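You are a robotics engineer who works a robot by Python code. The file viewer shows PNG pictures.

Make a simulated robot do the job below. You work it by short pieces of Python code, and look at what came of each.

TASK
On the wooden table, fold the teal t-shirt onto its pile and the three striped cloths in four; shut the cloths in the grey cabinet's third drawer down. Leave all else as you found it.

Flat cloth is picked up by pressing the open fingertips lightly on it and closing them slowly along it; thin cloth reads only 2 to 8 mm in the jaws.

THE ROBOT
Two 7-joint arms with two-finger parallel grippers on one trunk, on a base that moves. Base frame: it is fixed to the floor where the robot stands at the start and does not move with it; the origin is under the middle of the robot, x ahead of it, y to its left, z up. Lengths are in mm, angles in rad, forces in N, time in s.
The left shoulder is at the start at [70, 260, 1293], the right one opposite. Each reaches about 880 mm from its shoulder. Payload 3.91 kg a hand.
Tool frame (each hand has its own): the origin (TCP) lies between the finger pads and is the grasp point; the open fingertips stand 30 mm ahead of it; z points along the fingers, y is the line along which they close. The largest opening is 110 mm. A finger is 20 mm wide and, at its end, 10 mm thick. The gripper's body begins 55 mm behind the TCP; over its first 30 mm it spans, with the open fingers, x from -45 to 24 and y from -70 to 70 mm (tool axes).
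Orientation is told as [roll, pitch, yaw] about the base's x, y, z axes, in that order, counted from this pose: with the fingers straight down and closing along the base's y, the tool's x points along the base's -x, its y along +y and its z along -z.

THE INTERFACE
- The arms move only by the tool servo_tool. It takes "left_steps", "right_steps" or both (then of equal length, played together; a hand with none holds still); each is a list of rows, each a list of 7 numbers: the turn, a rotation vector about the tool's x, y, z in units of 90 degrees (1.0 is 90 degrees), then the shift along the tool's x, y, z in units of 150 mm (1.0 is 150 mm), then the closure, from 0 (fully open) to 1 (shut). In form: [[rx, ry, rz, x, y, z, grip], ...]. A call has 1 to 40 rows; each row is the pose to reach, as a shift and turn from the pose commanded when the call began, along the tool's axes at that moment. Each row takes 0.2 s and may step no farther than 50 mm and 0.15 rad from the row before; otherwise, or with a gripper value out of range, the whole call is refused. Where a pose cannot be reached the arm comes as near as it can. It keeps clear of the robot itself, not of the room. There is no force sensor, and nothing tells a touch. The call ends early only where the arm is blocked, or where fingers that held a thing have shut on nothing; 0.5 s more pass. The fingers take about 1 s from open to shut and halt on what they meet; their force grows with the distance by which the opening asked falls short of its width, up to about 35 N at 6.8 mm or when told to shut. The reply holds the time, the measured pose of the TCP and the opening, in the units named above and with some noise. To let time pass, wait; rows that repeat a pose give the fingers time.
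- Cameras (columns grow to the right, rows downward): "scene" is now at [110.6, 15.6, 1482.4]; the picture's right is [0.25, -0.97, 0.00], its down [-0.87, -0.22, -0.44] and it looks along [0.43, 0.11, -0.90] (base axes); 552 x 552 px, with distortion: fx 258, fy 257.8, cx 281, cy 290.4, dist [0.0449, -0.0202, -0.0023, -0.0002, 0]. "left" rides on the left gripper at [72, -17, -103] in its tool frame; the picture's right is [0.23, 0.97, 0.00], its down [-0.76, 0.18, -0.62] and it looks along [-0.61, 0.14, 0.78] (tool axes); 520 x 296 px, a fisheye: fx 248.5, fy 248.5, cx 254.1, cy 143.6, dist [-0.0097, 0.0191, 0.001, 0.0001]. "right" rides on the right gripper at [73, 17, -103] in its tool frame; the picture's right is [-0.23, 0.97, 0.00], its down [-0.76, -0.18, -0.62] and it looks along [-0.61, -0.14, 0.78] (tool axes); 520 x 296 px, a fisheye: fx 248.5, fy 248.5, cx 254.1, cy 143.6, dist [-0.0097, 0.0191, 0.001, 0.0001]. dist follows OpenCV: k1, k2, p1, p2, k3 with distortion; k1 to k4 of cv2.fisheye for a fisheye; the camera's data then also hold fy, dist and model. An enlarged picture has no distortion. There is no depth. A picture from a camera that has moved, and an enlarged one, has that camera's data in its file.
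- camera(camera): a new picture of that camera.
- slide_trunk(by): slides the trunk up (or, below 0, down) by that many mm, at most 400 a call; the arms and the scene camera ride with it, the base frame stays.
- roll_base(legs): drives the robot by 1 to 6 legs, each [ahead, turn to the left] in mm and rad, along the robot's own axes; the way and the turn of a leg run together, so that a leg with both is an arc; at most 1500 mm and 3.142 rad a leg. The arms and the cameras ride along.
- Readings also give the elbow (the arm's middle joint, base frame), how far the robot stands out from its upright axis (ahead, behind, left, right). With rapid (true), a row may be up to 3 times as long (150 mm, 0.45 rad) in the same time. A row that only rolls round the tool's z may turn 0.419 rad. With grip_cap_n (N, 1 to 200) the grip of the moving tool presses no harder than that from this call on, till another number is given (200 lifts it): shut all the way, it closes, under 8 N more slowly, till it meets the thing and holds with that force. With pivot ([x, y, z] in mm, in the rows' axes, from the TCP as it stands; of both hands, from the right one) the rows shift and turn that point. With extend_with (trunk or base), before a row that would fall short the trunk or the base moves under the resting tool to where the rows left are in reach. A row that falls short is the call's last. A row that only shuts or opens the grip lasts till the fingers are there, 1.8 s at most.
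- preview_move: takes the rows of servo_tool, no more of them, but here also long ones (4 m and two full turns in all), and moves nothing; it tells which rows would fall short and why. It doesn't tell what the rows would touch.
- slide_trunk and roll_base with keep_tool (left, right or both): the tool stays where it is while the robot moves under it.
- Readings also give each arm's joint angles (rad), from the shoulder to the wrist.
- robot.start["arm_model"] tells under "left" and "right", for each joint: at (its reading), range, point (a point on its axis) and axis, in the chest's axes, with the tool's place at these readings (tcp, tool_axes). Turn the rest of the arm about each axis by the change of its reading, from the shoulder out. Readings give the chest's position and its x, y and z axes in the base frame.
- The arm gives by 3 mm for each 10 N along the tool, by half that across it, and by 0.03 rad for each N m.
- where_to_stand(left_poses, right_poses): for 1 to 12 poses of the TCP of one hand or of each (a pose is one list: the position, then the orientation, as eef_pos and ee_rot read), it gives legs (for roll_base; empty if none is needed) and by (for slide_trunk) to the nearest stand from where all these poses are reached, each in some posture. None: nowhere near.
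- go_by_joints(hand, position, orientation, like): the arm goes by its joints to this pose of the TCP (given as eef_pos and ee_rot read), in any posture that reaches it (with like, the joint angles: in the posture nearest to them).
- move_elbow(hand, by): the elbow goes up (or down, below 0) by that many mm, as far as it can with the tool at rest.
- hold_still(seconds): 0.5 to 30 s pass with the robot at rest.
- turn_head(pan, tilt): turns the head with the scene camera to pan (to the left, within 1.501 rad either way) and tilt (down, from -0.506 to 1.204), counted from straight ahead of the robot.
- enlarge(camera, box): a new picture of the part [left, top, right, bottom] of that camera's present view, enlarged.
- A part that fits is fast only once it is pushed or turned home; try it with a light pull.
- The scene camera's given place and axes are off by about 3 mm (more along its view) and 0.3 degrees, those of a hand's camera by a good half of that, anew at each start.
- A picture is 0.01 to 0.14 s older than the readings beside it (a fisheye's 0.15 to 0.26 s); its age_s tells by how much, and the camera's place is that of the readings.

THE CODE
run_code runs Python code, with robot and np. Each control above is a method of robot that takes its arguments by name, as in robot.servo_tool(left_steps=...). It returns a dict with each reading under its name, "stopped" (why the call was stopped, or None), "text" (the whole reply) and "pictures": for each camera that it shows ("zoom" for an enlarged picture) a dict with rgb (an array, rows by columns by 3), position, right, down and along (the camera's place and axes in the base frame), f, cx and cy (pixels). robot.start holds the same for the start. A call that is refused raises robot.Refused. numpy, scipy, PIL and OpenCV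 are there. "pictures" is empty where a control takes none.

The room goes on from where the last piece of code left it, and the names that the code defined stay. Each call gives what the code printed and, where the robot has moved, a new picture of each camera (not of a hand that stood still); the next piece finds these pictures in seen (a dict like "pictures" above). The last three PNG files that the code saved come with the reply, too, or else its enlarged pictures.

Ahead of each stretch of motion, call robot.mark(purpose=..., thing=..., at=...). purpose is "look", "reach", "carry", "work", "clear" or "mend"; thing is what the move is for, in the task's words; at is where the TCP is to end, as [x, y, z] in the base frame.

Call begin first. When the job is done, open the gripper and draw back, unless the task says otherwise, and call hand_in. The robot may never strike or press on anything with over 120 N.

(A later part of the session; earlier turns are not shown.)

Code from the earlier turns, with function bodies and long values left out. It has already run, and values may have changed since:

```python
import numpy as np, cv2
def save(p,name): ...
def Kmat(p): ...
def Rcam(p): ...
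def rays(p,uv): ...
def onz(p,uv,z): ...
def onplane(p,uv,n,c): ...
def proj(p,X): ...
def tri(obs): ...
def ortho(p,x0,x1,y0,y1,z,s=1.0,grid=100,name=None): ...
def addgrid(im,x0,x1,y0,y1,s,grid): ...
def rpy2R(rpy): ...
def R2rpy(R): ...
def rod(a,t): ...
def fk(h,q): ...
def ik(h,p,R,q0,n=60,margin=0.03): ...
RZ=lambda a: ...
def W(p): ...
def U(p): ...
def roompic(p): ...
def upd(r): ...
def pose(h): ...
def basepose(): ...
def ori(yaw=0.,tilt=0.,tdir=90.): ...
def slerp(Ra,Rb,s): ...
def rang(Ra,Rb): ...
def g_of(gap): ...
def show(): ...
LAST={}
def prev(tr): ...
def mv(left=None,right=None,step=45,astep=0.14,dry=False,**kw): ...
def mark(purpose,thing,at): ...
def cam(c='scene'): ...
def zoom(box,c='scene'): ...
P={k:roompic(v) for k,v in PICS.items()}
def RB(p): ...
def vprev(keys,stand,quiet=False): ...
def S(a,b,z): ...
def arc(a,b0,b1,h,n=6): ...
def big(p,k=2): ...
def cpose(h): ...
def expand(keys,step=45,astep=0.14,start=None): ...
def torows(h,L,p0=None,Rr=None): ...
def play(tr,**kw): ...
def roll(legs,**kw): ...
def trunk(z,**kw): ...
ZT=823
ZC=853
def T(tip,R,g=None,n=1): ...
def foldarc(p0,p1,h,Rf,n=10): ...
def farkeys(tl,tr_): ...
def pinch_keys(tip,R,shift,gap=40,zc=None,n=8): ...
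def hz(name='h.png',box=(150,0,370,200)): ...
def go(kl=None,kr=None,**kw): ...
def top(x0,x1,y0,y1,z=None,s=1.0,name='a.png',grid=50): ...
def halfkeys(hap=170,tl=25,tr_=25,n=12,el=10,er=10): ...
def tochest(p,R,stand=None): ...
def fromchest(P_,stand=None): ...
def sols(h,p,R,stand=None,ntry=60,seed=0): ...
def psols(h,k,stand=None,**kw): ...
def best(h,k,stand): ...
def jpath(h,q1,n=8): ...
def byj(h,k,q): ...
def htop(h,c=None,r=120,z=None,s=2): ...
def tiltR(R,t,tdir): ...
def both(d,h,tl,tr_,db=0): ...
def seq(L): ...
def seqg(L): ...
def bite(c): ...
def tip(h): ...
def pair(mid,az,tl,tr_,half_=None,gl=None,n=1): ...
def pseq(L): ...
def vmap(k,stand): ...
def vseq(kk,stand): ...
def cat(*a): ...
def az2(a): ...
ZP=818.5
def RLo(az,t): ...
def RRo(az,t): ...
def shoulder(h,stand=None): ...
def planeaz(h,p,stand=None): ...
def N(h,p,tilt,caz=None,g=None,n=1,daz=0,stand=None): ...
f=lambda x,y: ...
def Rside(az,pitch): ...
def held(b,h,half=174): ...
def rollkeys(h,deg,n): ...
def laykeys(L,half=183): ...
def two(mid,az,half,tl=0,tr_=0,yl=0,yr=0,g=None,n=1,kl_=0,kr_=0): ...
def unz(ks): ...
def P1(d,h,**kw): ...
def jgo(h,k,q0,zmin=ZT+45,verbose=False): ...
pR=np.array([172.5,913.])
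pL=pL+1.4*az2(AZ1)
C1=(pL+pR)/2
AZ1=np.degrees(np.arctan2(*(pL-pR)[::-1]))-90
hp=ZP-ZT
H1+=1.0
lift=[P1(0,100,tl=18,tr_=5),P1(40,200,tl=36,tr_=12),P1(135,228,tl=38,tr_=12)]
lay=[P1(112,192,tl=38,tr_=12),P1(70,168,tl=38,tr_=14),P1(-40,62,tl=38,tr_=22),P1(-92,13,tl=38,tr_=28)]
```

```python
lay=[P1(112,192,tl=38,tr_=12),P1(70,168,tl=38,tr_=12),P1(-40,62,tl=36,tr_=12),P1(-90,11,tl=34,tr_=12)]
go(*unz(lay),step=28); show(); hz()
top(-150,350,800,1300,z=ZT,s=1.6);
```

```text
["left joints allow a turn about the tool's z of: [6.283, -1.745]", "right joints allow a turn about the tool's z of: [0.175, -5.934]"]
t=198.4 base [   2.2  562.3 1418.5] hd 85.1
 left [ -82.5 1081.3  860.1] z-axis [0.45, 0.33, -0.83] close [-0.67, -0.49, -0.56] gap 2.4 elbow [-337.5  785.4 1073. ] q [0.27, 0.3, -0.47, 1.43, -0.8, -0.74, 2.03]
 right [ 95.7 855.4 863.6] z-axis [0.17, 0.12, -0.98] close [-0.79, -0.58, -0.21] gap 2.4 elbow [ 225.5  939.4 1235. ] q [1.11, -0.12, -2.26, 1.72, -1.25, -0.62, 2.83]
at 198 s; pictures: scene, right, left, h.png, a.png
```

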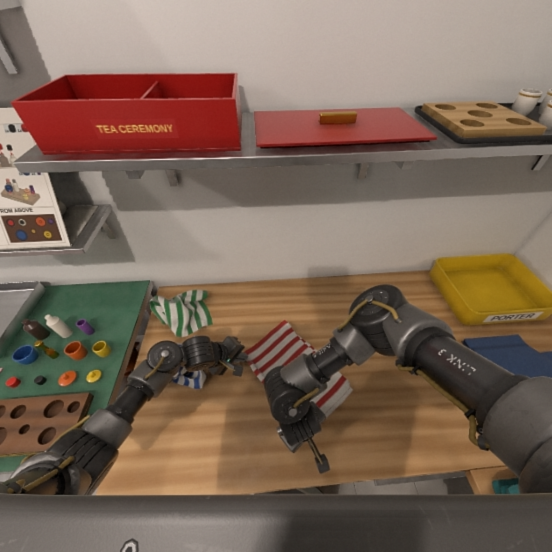

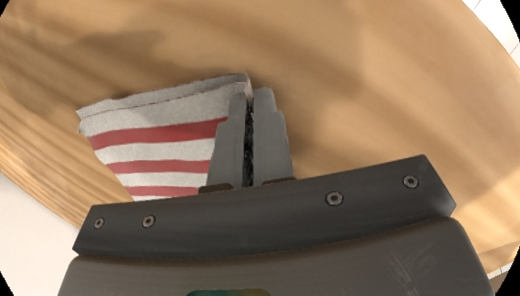

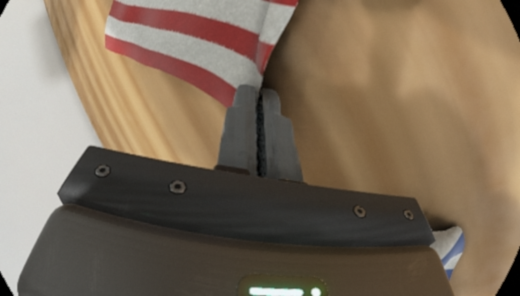

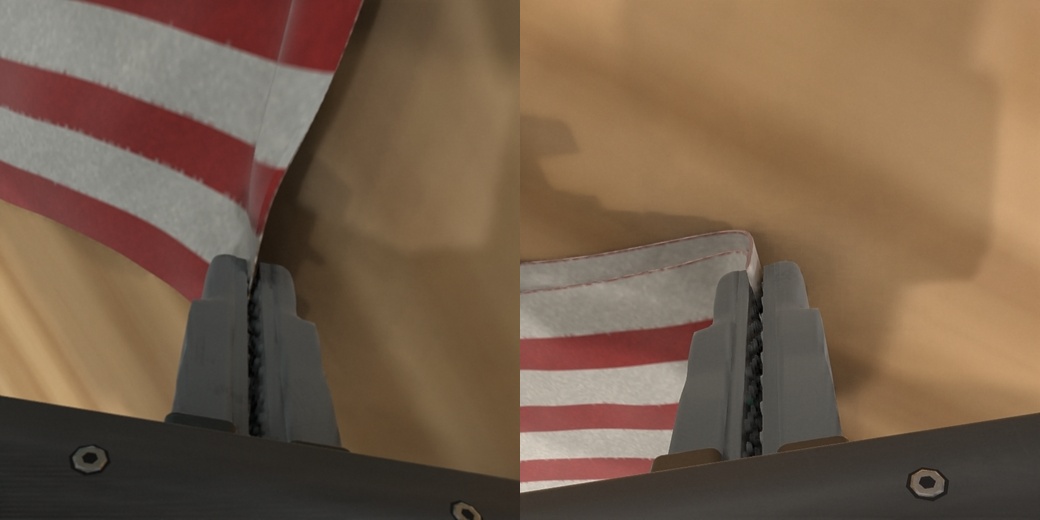

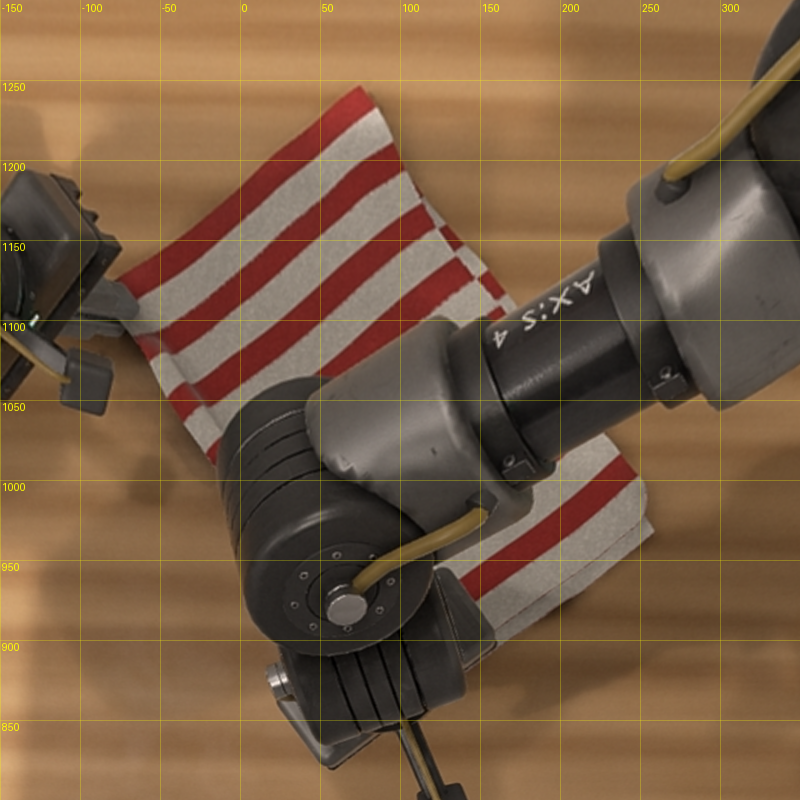

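```python
mark('clear','red striped cloth',P1(-130,70)[1][0])
a=[P1(-100,17,tl=30,tr_=10,g=g_of(30),n=3),P1(-132,16,tl=28,tr_=6,n=2),P1(-135,60,tl=28,tr_=6,n=2)]
b=[P1(-102,12,tl=30,tr_=10,g=g_of(30),n=3),P1(-132,11,tl=28,tr_=4,n=2),P1(-125,60,tl=28,tr_=4,n=2)]
kl=unz(a)[0]; kr=unz(b)[1]
kl.append(T([-60,1000,ZT+85],tiltR(ori(0),28,50),g_of(44)))
kr.append(T([235,960,ZT+90],tiltR(ori(75),10,100),g_of(44)))
go(kl,kr); show()
top(-150,350,800,1300,z=ZT,s=1.6);
```

```text
["left joints allow a turn about the tool's z of: [5.934, -1.92]", "right joints allow a turn about the tool's z of: [1.571, -4.538]"]
t=201.7 base [   2.1  561.9 1418.4] hd 85.1
 left [-68.3 988.3 935.3] z-axis [0.3, 0.36, -0.88] close [-0.95, 0.05, -0.3] gap 44.4 elbow [-358.4  782.3 1077. ] q [0.27, 0.36, -0.65, 1.93, -1.19, -1.14, 2.08]
 right [236.2 954.8 943.4] z-axis [-0.03, 0.17, -0.98] close [-0.26, -0.95, -0.16] gap 44.4 elbow [ 448.8  930.3 1330. ] q [1.36, 0.48, -2.16, 1.98, -0.91, -0.59, 1.56]
at 202 s; pictures: scene, right, left, a.png
```

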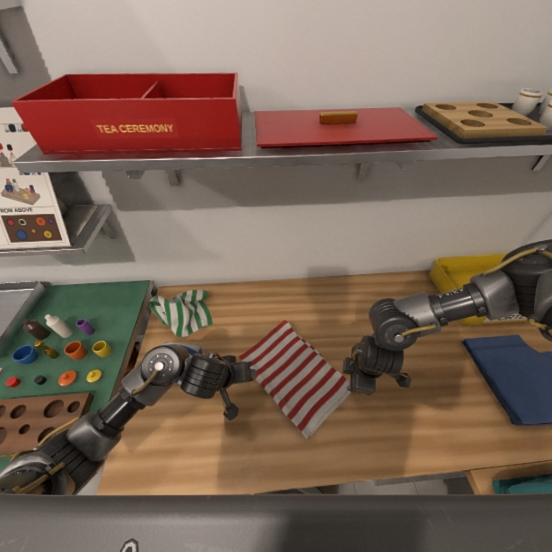

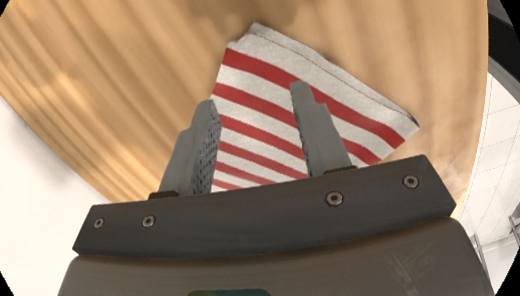

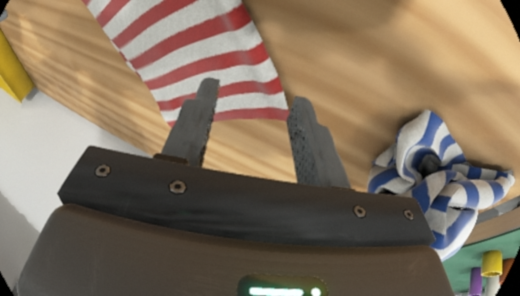

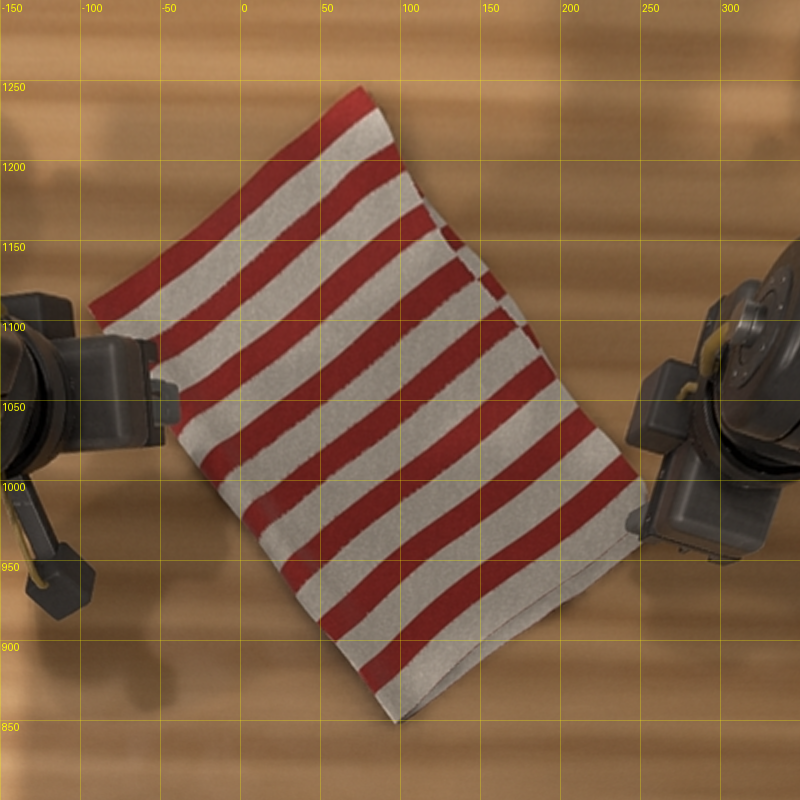

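```python
C2=np.array([86,1039.]); AZ2=127.5; H2=91
def P2(d,h,kl_=-7,**kw): return two(np.r_[C2+d*az2(AZ2),ZT+h],AZ2,H2,yl=180,kl_=kl_,**kw)
mark('reach','red striped cloth',P2(0,0)[1][0])
go(*unz([P2(0,60,kl_=-18,g=g_of(46)),P2(0,25,kl_=-10)])); show()
save(np.hstack([htop('left',z=ZT,r=180,s=1.5),htop('right',z=ZT,r=180,s=1.5)]),'b.png')
```

```text
["left joints allow a turn about the tool's z of: [5.411, -1.571]", "right joints allow a turn about the tool's z of: [5.585, -3.491]"]
t=203.7 base [   2.8  562.3 1418.9] hd 85.1
 left [ 11.4 980.1 878.3] z-axis [0.14, 0.11, -0.98] close [-0.61, 0.79, 0.0] gap 44.4 elbow [-265.4  912.1 1141. ] q [0.72, 0.17, -1.27, 1.46, -1.3, -0.88, 1.69]
 right [ 159.2 1094.9  878.2] z-axis [-0.0, -0.0, -1.0] close [0.61, -0.79, 0.0] gap 44.4 elbow [ 289.8  966.8 1293. ] q [1.28, 0.04, -2.19, 1.04, -0.88, 0.04, 0.36]
at 204 s; pictures: scene, right, left, b.png
```

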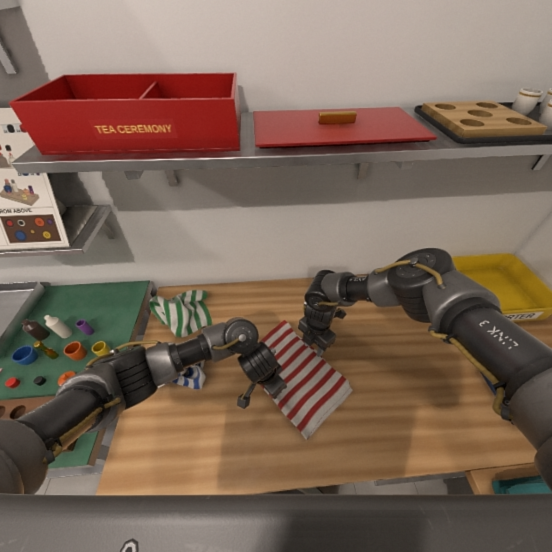

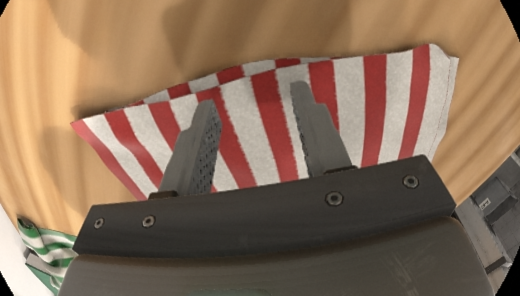

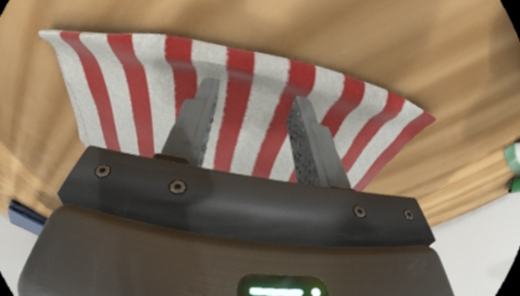

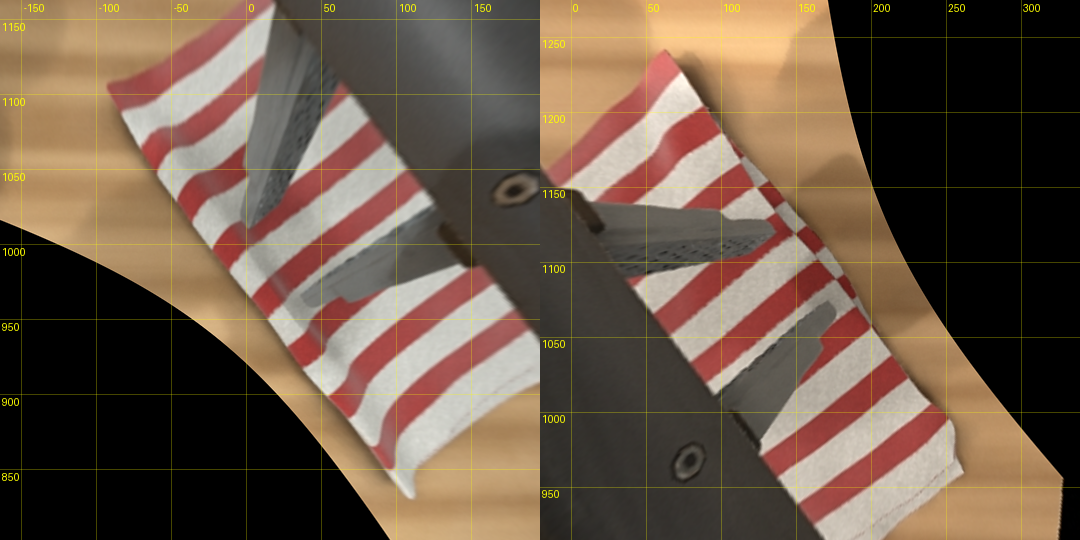

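```python
pL=np.array([15,984.]); pR=np.array([150,1094.5]); C2=(pL+pR)/2; H2=np.linalg.norm(pL-pR)/2; AZ2=np.degrees(np.arctan2(*(pL-pR)[::-1]))-90+360; print(C2,H2,AZ2)
hp=ZP+1-ZT
mark('work','red striped cloth',np.r_[pR,ZC])
ks=[P2(0,8,kl_=-6,g=g_of(48)),P2(0,hp,kl_=-6,g=g_of(48),n=2),P2(0,hp,kl_=-6,g=1.0,n=10),P2(0,hp,kl_=-6,g=1.0,n=2)]
kl,kr=unz(ks); kl=[(k[0]+[0,0,0.8],)+k[1:] for k in kl]
go(kl,kr); show(); hz()
```

```text
[  82.5 1039.2] 87.22850738147478 129.30096076020885
off left [ 0.4 -1.5  2.4] 0.008
off right [-0.9 -0.1  3.6] 0.006
["left joints allow a turn about the tool's z of: [5.411, -3.665]", "right joints allow a turn about the tool's z of: [5.236, -3.491]"]
t=213.9 base [   1.4  560.6 1418.8] hd 85.1
 left [ 12.9 980.5 852.5] z-axis [0.09, 0.07, -0.99] close [-0.64, 0.77, -0.0] gap 2.1 elbow [-246.5  909.5 1138. ] q [0.72, 0.12, -1.29, 1.31, -1.25, -0.86, 1.65]
 right [ 149.1 1094.4  853.1] z-axis [0.0, 0.0, -1.0] close [0.64, -0.77, -0.0] gap 5.9 elbow [ 268.9  958.6 1271. ] q [1.22, -0.01, -2.22, 0.92, -0.85, 0.06, 0.3]
at 214 s; pictures: scene, right, left, h.png
```

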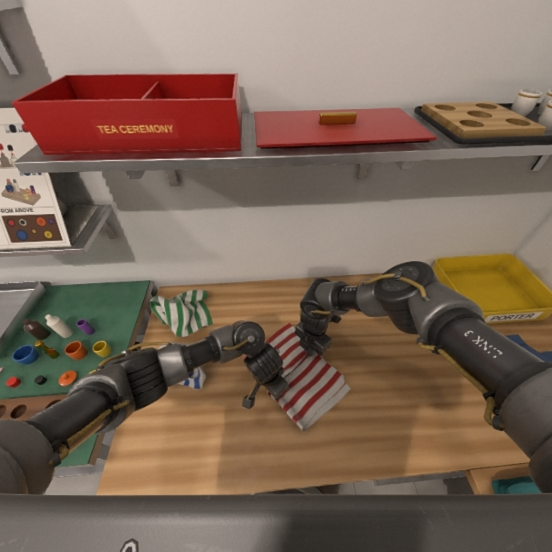

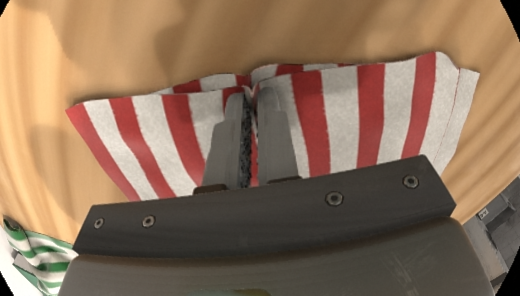

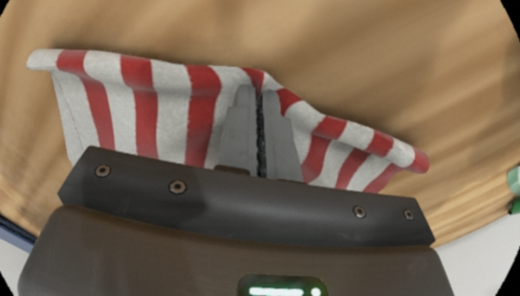

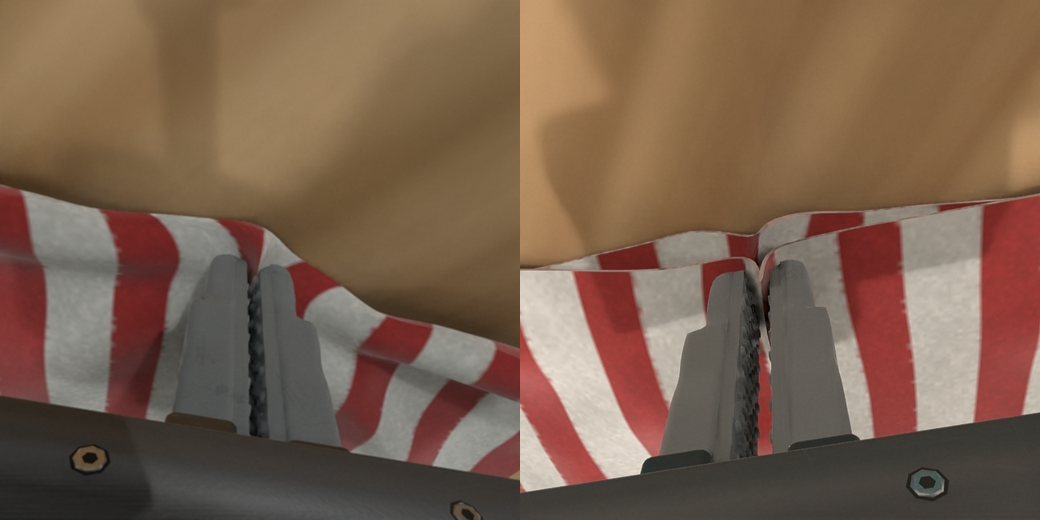

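```python
H2+=1
go(*unz([P2(0,60,kl_=-10,tl=3,tr_=3,n=2)]),step=25); show(); hz()
P['h2']=zoom([240,300,380,440]); save(P['h2'],'a.png')
```

```text
["left joints allow a turn about the tool's z of: [5.585, -0.873]", "right joints allow a turn about the tool's z of: [3.142, -3.665]"]
t=215.6 base [   1.7  562.  1418.4] hd 85.1
 left [ 12.  978.7 913.4] z-axis [0.1, 0.15, -0.98] close [-0.64, 0.77, 0.05] gap 2.1 elbow [-252.9  945.3 1175. ] q [0.86, 0.15, -1.42, 1.57, -1.42, -0.83, 2.03]
 right [ 151.7 1093.6  913.4] z-axis [-0.03, 0.04, -1.0] close [0.63, -0.77, -0.05] gap 2.4 elbow [ 314.3  972.3 1318. ] q [1.35, 0.11, -2.14, 1.22, -0.89, -0.04, 0.4]
at 216 s; pictures: scene, right, left, h.png, a.png
```

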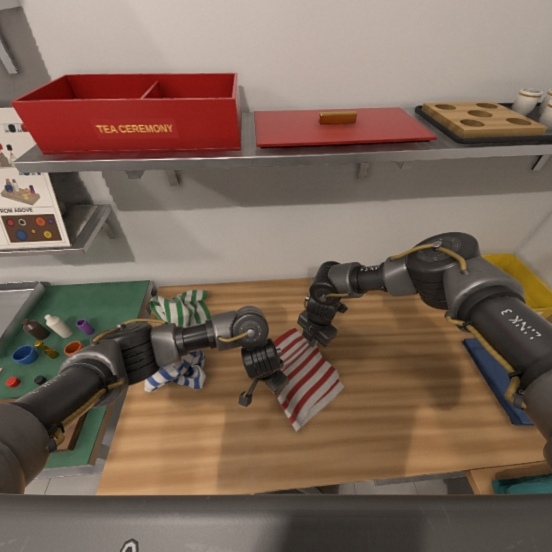

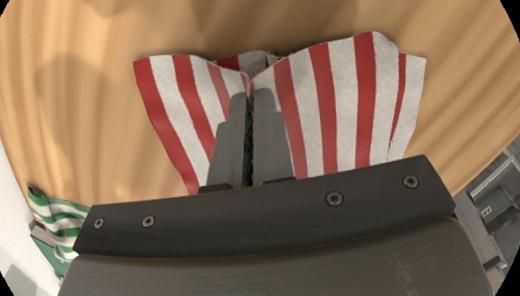

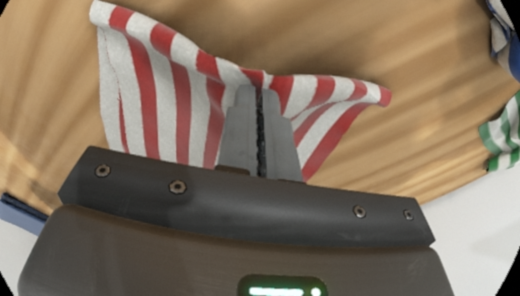

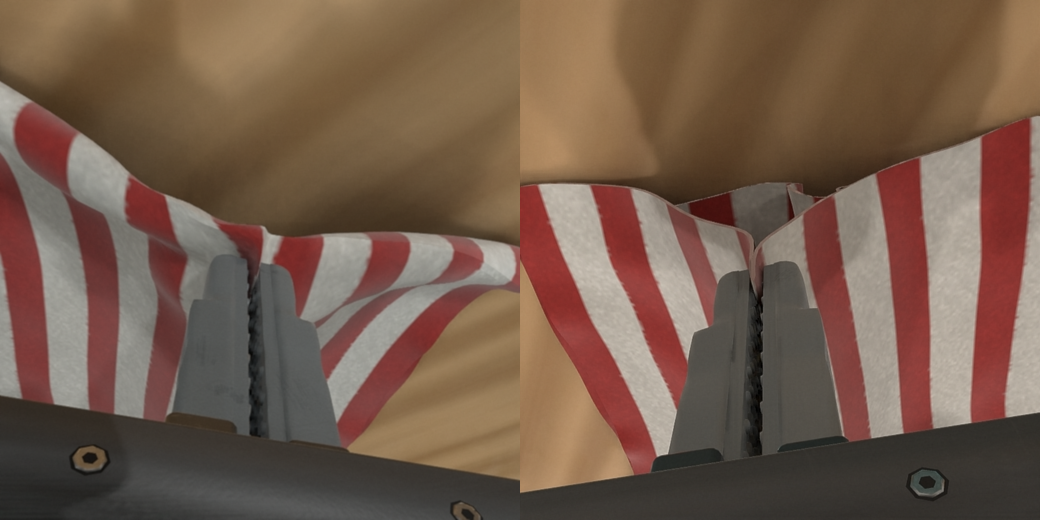

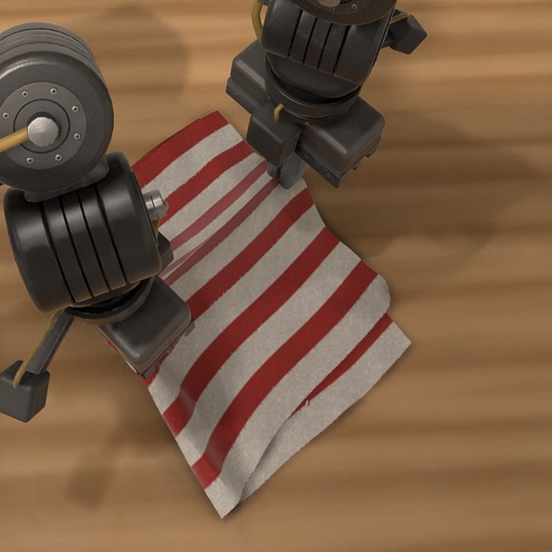

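```python
mark('mend','red striped cloth',P2(0,0)[1][0])
H2-=1
ks=[P2(0,8,kl_=-6,n=2),P2(0,-1.5,kl_=-6,n=1),P2(0,-1.5,kl_=-6,g=g_of(14),n=1),P2(0,-1.5,kl_=-6,g=g_of(50),n=6),P2(0,14,kl_=-6,g=g_of(50),n=2),P2(0,18,kl_=-6,g=g_of(74),n=2)]
go(*unz(ks),step=25); show()
save(np.hstack([htop('left',z=ZT,r=180,s=1.5),htop('right',z=ZT,r=180,s=1.5)]),'b.png')
P['h2']=zoom([240,300,380,440]); save(P['h2'],'a.png')
```

```text
["left joints allow a turn about the tool's z of: [5.411, -1.396]", "right joints allow a turn about the tool's z of: [5.411, -3.491]"]
t=219.3 base [   1.8  561.8 1419.2] hd 85.1
 left [ 13.1 981.2 871.6] z-axis [0.08, 0.07, -0.99] close [-0.64, 0.77, -0.0] gap 74.5 elbow [-243.9  949.7 1182. ] q [0.9, 0.13, -1.56, 1.4, -1.22, -0.68, 1.89]
 right [ 150.9 1094.6  871.5] z-axis [-0.0, 0.0, -1.0] close [0.63, -0.78, -0.0] gap 73.8 elbow [ 282.2  964.2 1285. ] q [1.26, 0.03, -2.18, 1.0, -0.88, 0.04, 0.32]
Traceback (most recent call last):
  File "code108", line 6, in <module>
    save(np.hstack([htop('left',z=ZT,r=180,s=1.5),htop('right',z=ZT,r=180,s=1.5)]),'b.png')
         ~~~~~~~~~^^^^^^^^^^^^^^^^^^^^^^^^^^^^^^^^^^^^^^^^^^^^^^^^^^^^^^^^^^^^^^^^
ValueError: all the input array dimensions except for the concatenation axis must match exactly, but along dimension 0, the array at index 0 has size 539 and the array at index 1 has size 540
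at 219 s; pictures: scene, right, left
```

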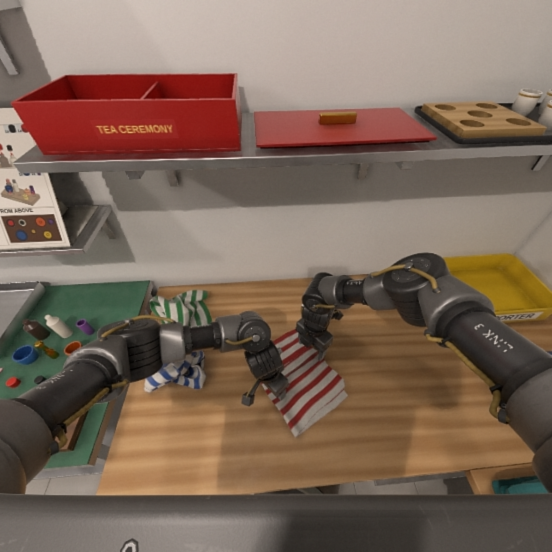

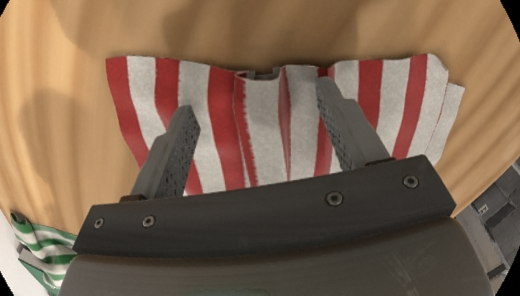

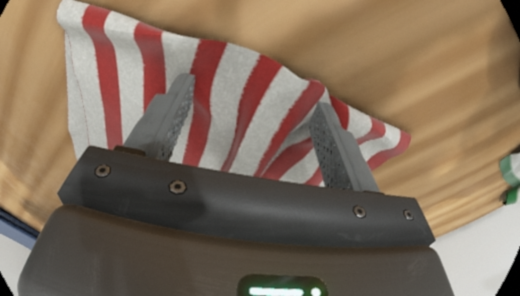

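```python
def htop(h,c=None,r=120,z=None,s=2):
    pc=cam(h); p,R=pose(h); c=np.round((p+30*R[:,2]) if c is None else c); LAST[h]=pc
    return ortho(pc,c[0]-r,c[0]+r,c[1]-r,c[1]+r,ZT+3 if z is None else z,s=s,grid=50)
save(np.hstack([htop('left',z=ZT,r=180,s=1.5),htop('right',z=ZT,r=180,s=1.5)]),'b.png')
P['h2']=zoom([250,315,375,440]); save(P['h2'],'a.png'); hz(box=(160,10,360,200))
```

```text
at 219 s; pictures: b.png, a.png, h.png
```

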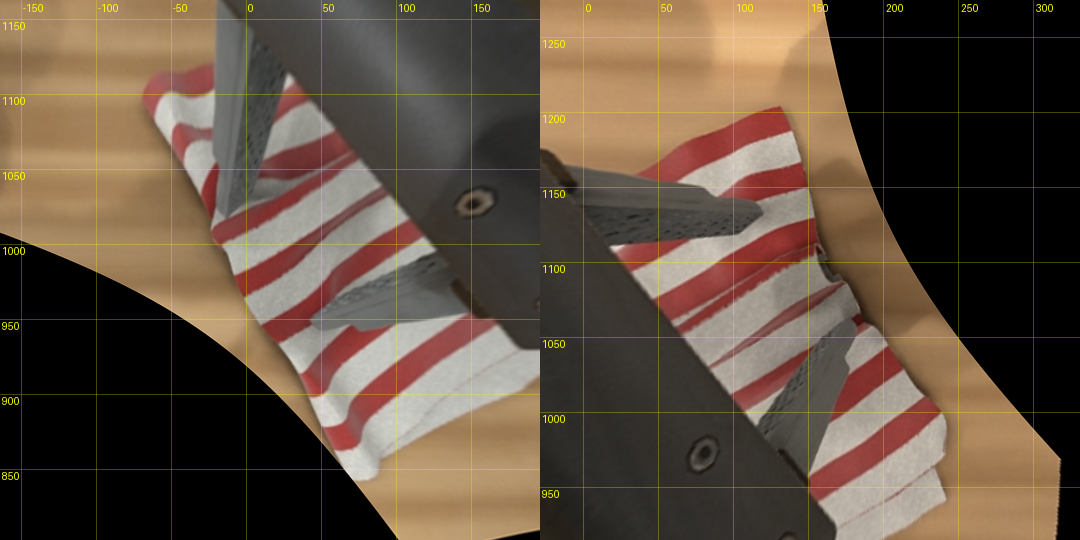

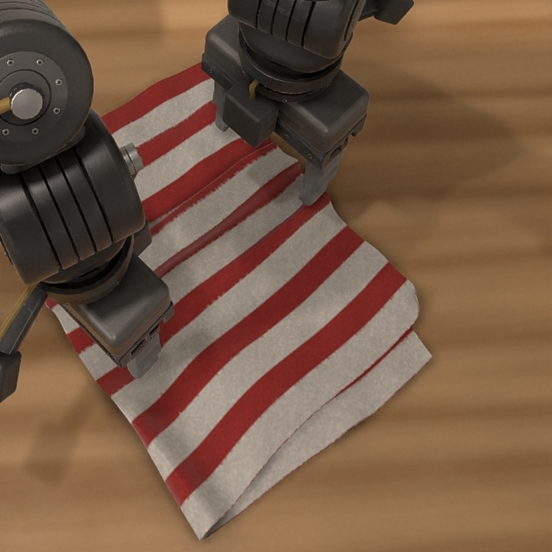

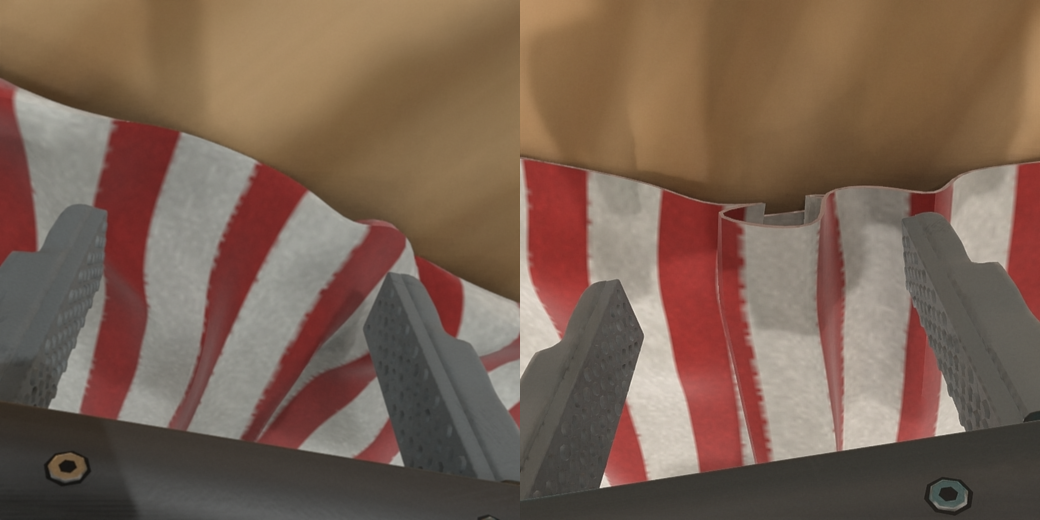

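```python
pL=np.array([21,989.]); pR=np.array([146,1087.]); C2=(pL+pR)/2; H2=np.linalg.norm(pL-pR)/2; AZ2=np.degrees(np.arctan2(*(pL-pR)[::-1]))-90+360; print(C2,H2,AZ2)
def G2(h,gl,gr,n=1,kl_=-3):
    a,b=P2(0,h,kl_=kl_); return (a[0],a[1],g_of(gl),n),(b[0],b[1],g_of(gr),n)
mark('mend','red striped cloth',np.r_[pR,ZC])
go(*unz([G2(10,70,58,2),G2(-3,70,58,2),G2(-3,98,109,8),G2(12,98,109,2)])); show()
save(np.hstack([htop('left',z=ZT,r=180,s=1.5),htop('right',z=ZT,r=180,s=1.5)]),'b.png')
P['h2']=zoom([250,315,375,440]); save(P['h2'],'a.png')
```

```text
[  83.5 1038. ] 79.41819690725798 128.09644608027497
["left joints allow a turn about the tool's z of: [5.411, -1.396]", "right joints allow a turn about the tool's z of: [5.411, -3.491]"]
t=222.8 base [   1.7  561.6 1419.1] hd 85.1
 left [ 20.1 987.2 865.9] z-axis [0.04, 0.03, -1.0] close [-0.62, 0.79, -0.0] gap 98.0 elbow [-222.2  951.7 1185. ] q [0.91, 0.07, -1.56, 1.28, -1.24, -0.63, 1.84]
 right [ 146.8 1087.4  864.9] z-axis [0.0, 0.0, -1.0] close [0.61, -0.79, -0.0] gap 109.2 elbow [ 280.6  961.4 1279. ] q [1.24, 0.02, -2.17, 1.0, -0.89, 0.01, 0.34]
at 223 s; pictures: scene, right, left, b.png, a.png
```

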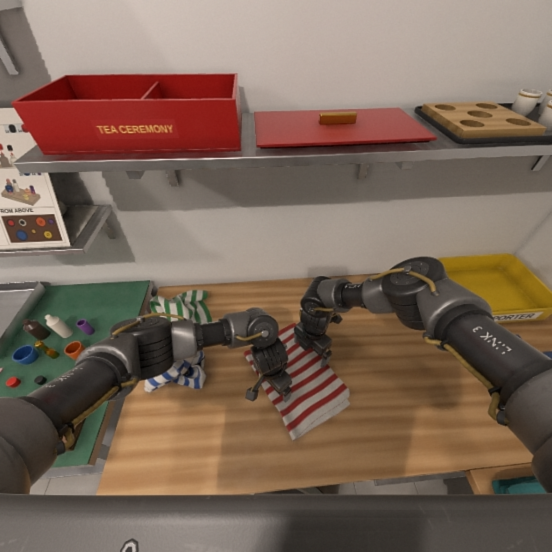

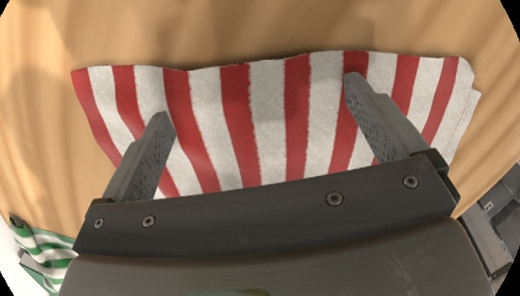

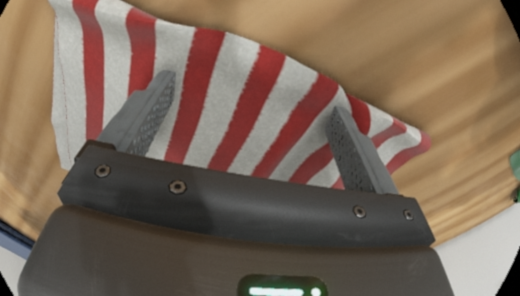

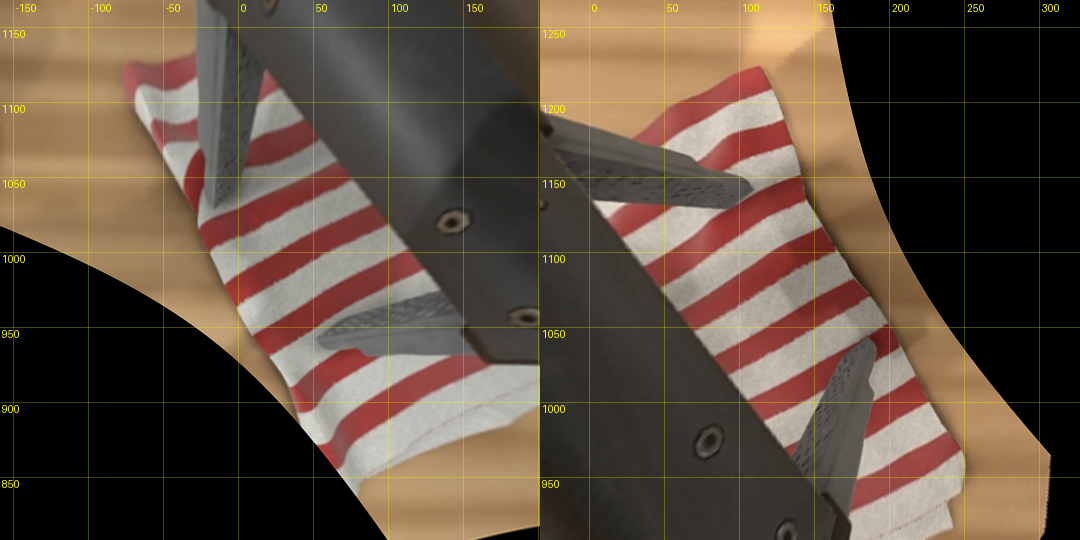

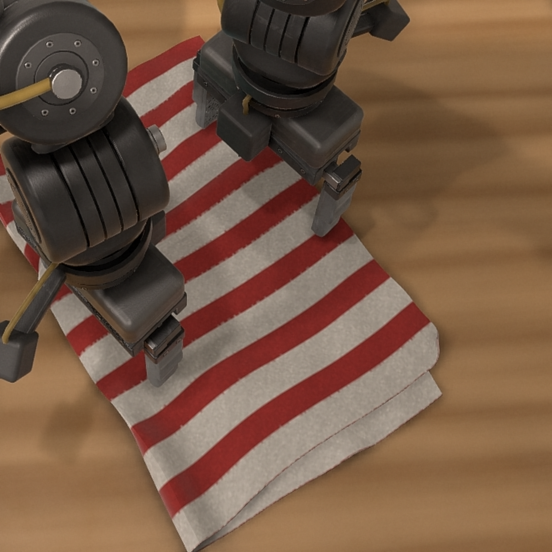

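```python
pL=np.array([19,990.]); pR=np.array([151,1062.]); C2=(pL+pR)/2; H2=np.linalg.norm(pL-pR)/2; AZ2=np.degrees(np.arctan2(*(pL-pR)[::-1]))-90+360; print(C2,H2,AZ2)
mark('work','red striped cloth',np.r_[pR,ZC])
go(*unz([G2(10,78,78,3),G2(-4.5,78,78,2),G2(-4.5,0,0,14),G2(-4.5,0,0,2)])); show(); hz()
```

```text
[  85. 1026.] 75.17978451685 118.61045966596521
off left [ 0.3 -1.5  3.7] 0.004
off right [-1.6  0.   6.3] 0.006
["left joints allow a turn about the tool's z of: [5.236, -3.491]", "right joints allow a turn about the tool's z of: [5.061, -3.665]"]
t=230.6 base [   0.8  559.4 1417.7] hd 85.1
 left [ 17.9 987.7 852.2] z-axis [0.05, 0.02, -1.0] close [-0.48, 0.88, -0.0] gap 3.1 elbow [-220.4  950.3 1184. ] q [0.91, 0.07, -1.6, 1.24, -1.18, -0.6, 1.64]
 right [ 149.4 1062.   854.8] z-axis [-0.0, 0.01, -1.0] close [0.48, -0.88, -0.0] gap 7.3 elbow [ 297.1  957.2 1270. ] q [1.22, 0.07, -2.14, 1.11, -0.88, -0.08, 0.53]
at 231 s; pictures: scene, right, left, h.png
```

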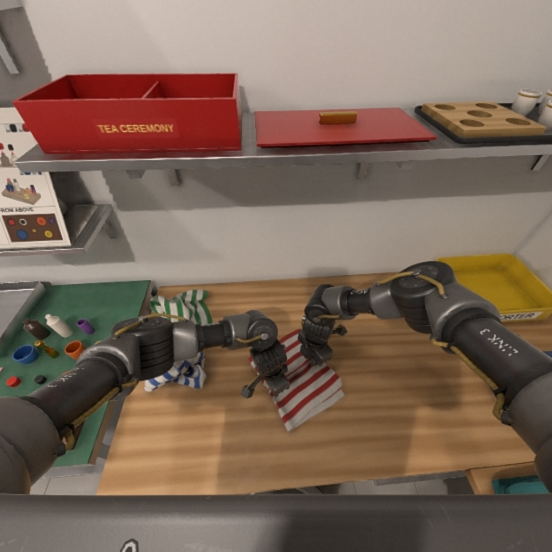

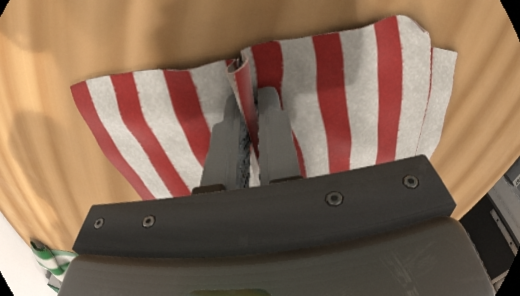

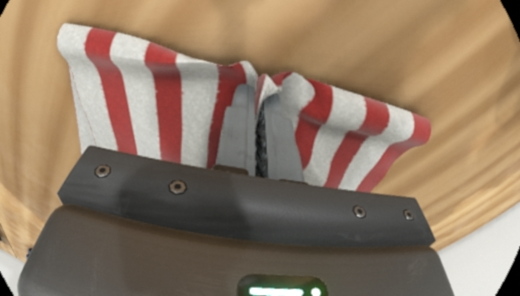

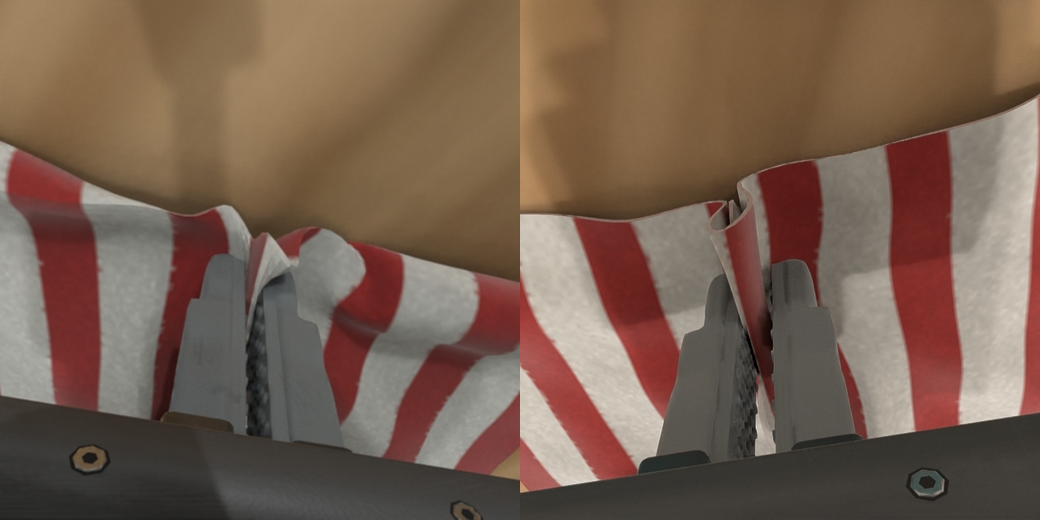

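```python
go(*unz([G2(35,0,0,3,kl_=-5)])); show(); hz(box=(160,0,360,200))
P['h2']=zoom([250,315,375,440]); save(P['h2'],'a.png')
```

```text
["left joints allow a turn about the tool's z of: [5.236, -1.396]", "right joints allow a turn about the tool's z of: [2.967, -3.84]"]
t=231.9 base [   1.7  562.1 1418.7] hd 85.1
 left [ 17.5 988.3 889.4] z-axis [0.08, 0.04, -1.0] close [-0.48, 0.88, -0.0] gap 3.1 elbow [-236.4  962.5 1199. ] q [0.95, 0.11, -1.58, 1.4, -1.27, -0.61, 1.76]
 right [ 151.5 1062.3  888.4] z-axis [-0.0, 0.0, -1.0] close [0.48, -0.88, -0.0] gap 3.8 elbow [ 313.9  965.2 1294. ] q [1.28, 0.11, -2.11, 1.24, -0.94, -0.1, 0.58]
at 232 s; pictures: scene, right, left, h.png, a.png
```

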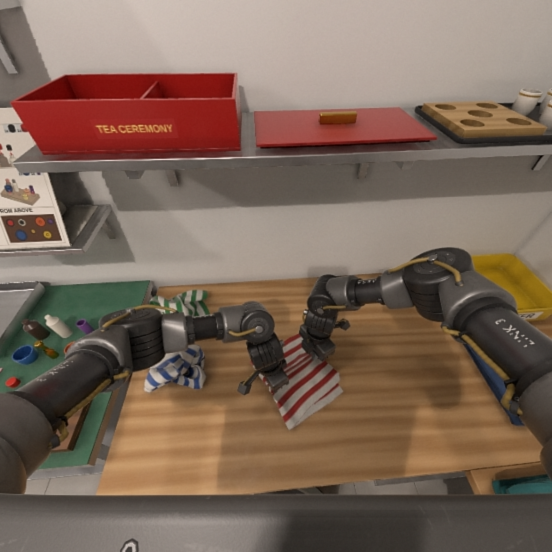

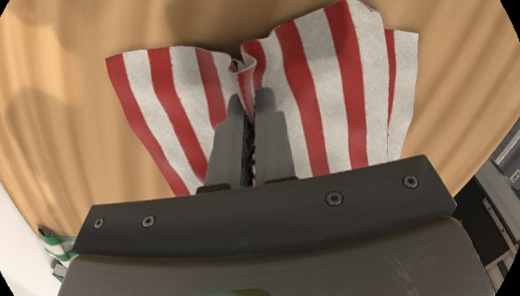

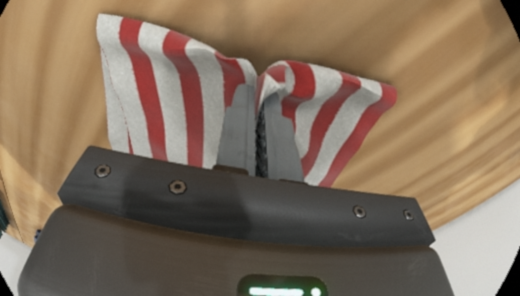

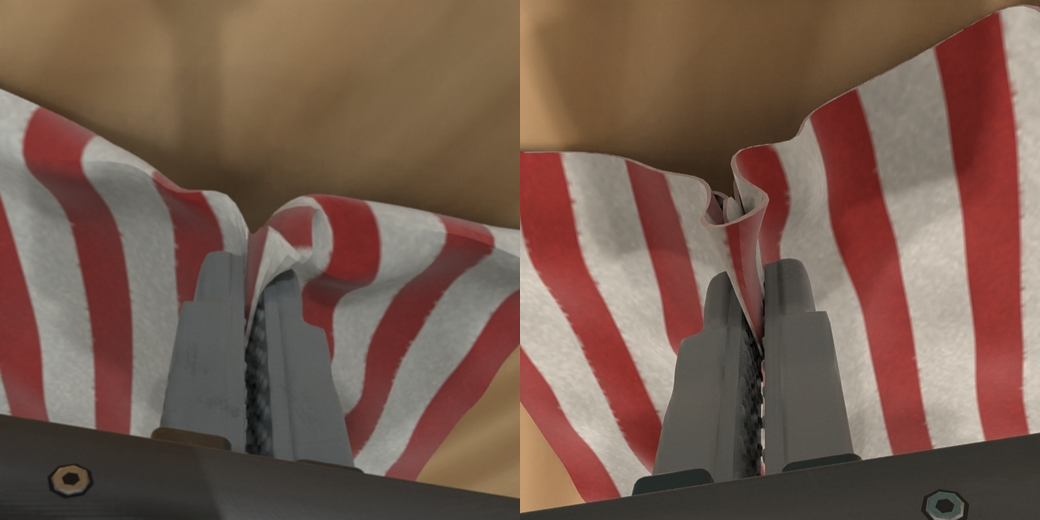

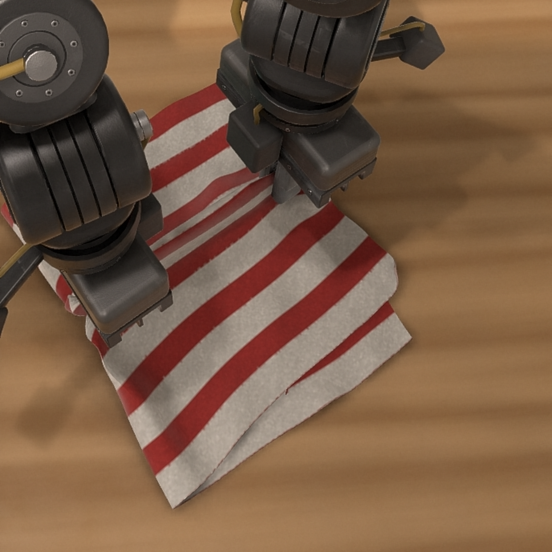

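```python
pc=cam('right'); po=dict(pc); po['position']=pc['position']-np.array([2.1,0.3,33.6])
print('bottom corner before/after',onz(po,[(456,52)],ZT),onz(pc,[(418,34)],ZT))
print('far corner before/after',onz(po,[(70,86)],ZT),onz(pc,[(105,59)],ZT))
save(zoom([205,25,295,115],'right'),'a.png')
```

```text
bottom corner before/after [[230.5 943.9 823. ]] [[229.9 956.1 823. ]]
far corner before/after [[ 131.6 1195.5  823. ]] [[ 143.  1183.6  823. ]]
at 232 s; pictures: a.png
```

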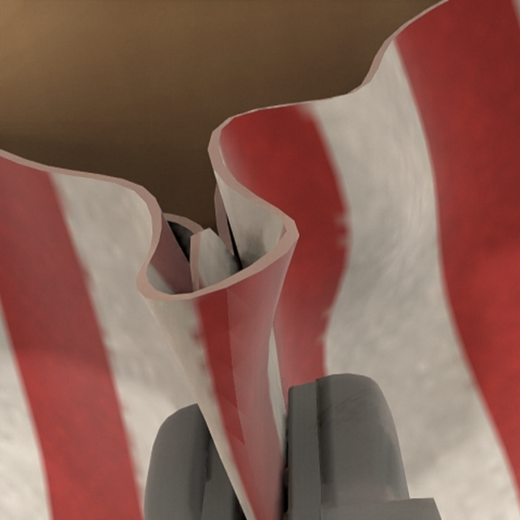

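```python
go(*unz([P2(0,95,kl_=-14,tl=4,tr_=4,n=3)])); show(); hz(box=(130,0,390,200))
P['h2']=zoom([250,305,375,430]); save(P['h2'],'a.png')
```

```text
["left joints allow a turn about the tool's z of: [5.411, -1.047]", "right joints allow a turn about the tool's z of: [2.618, -3.84]"]
t=233.0 base [   1.8  561.8 1417.9] hd 85.1
 left [ 14. 984. 948.] z-axis [0.18, 0.17, -0.97] close [-0.49, 0.87, 0.06] gap 3.1 elbow [-267.3  987.8 1239. ] q [1.08, 0.2, -1.68, 1.74, -1.22, -0.68, 2.0]
 right [ 151.6 1060.4  949. ] z-axis [-0.04, 0.06, -1.0] close [0.48, -0.87, -0.07] gap 3.8 elbow [ 348.6  970.8 1335. ] q [1.39, 0.21, -2.05, 1.48, -0.99, -0.18, 0.69]
at 233 s; pictures: scene, right, left, h.png, a.png
```

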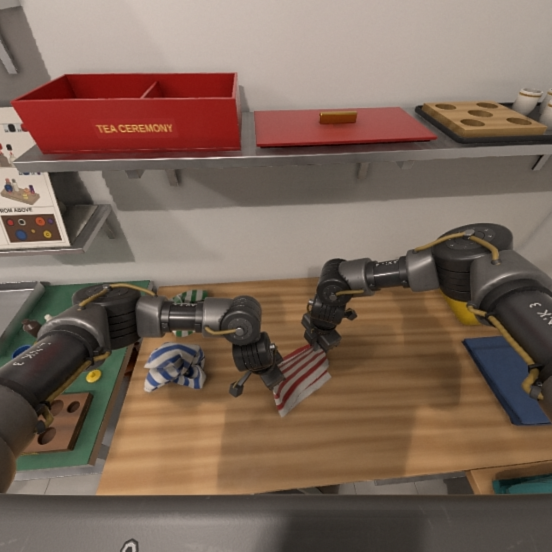

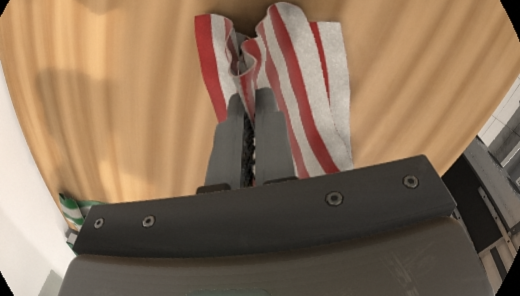

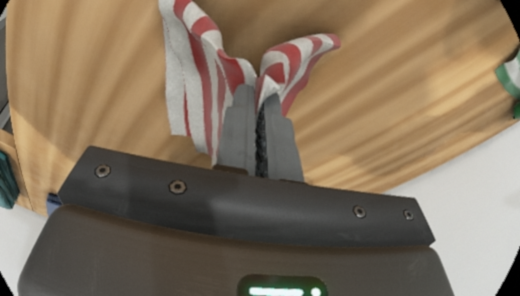

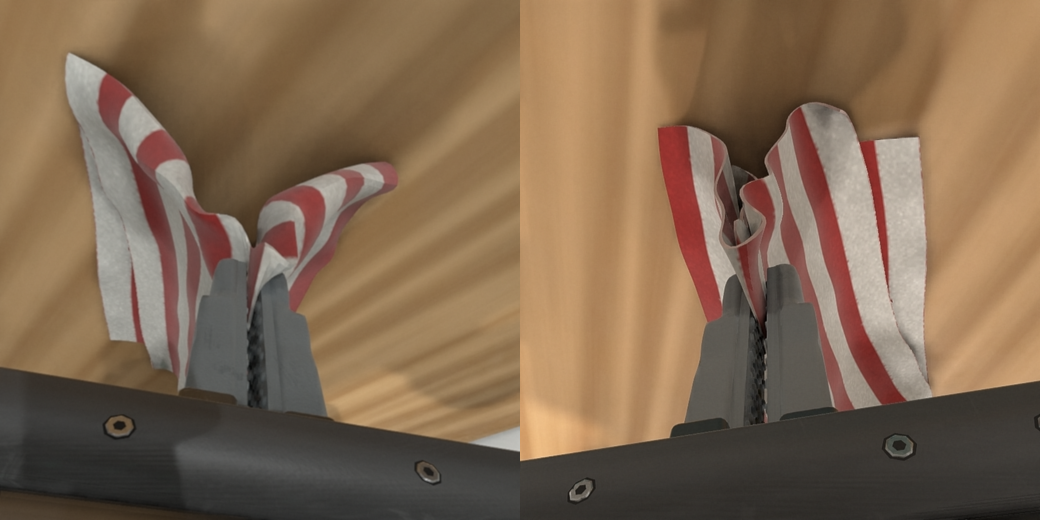

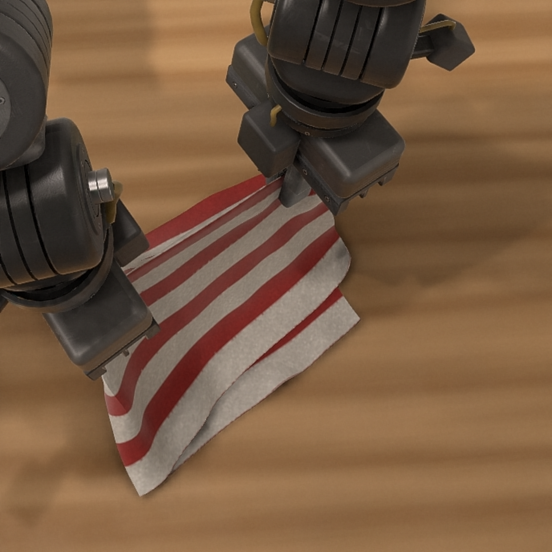

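```python
go(*unz([P2(50,190,kl_=-16,tl=10,tr_=8,n=3)]),step=30); show(); hz(box=(130,0,390,200))
P['h2']=zoom([240,285,365,410]); save(P['h2'],'a.png')
```

```text
off left [-0.1  0.3  2.2] 0.007
["left joints allow a turn about the tool's z of: [5.411, -0.698]", "right joints allow a turn about the tool's z of: [2.443, -4.014]"]
t=234.6 base [   1.3  561.6 1418. ] hd 85.1
 left [  -9.9 1025.8 1043.6] z-axis [0.16, 0.28, -0.95] close [-0.48, 0.86, 0.17] gap 3.1 elbow [-265.4 1029.2 1365. ] q [1.46, 0.2, -1.88, 1.94, -1.2, -0.54, 2.26]
 right [ 128.7 1102.2 1043.8] z-axis [-0.07, 0.12, -0.99] close [0.48, -0.87, -0.14] gap 3.8 elbow [ 343.4  980.9 1398. ] q [1.55, 0.19, -1.96, 1.52, -1.07, -0.1, 0.74]
at 235 s; pictures: scene, right, left, h.png, a.png
```

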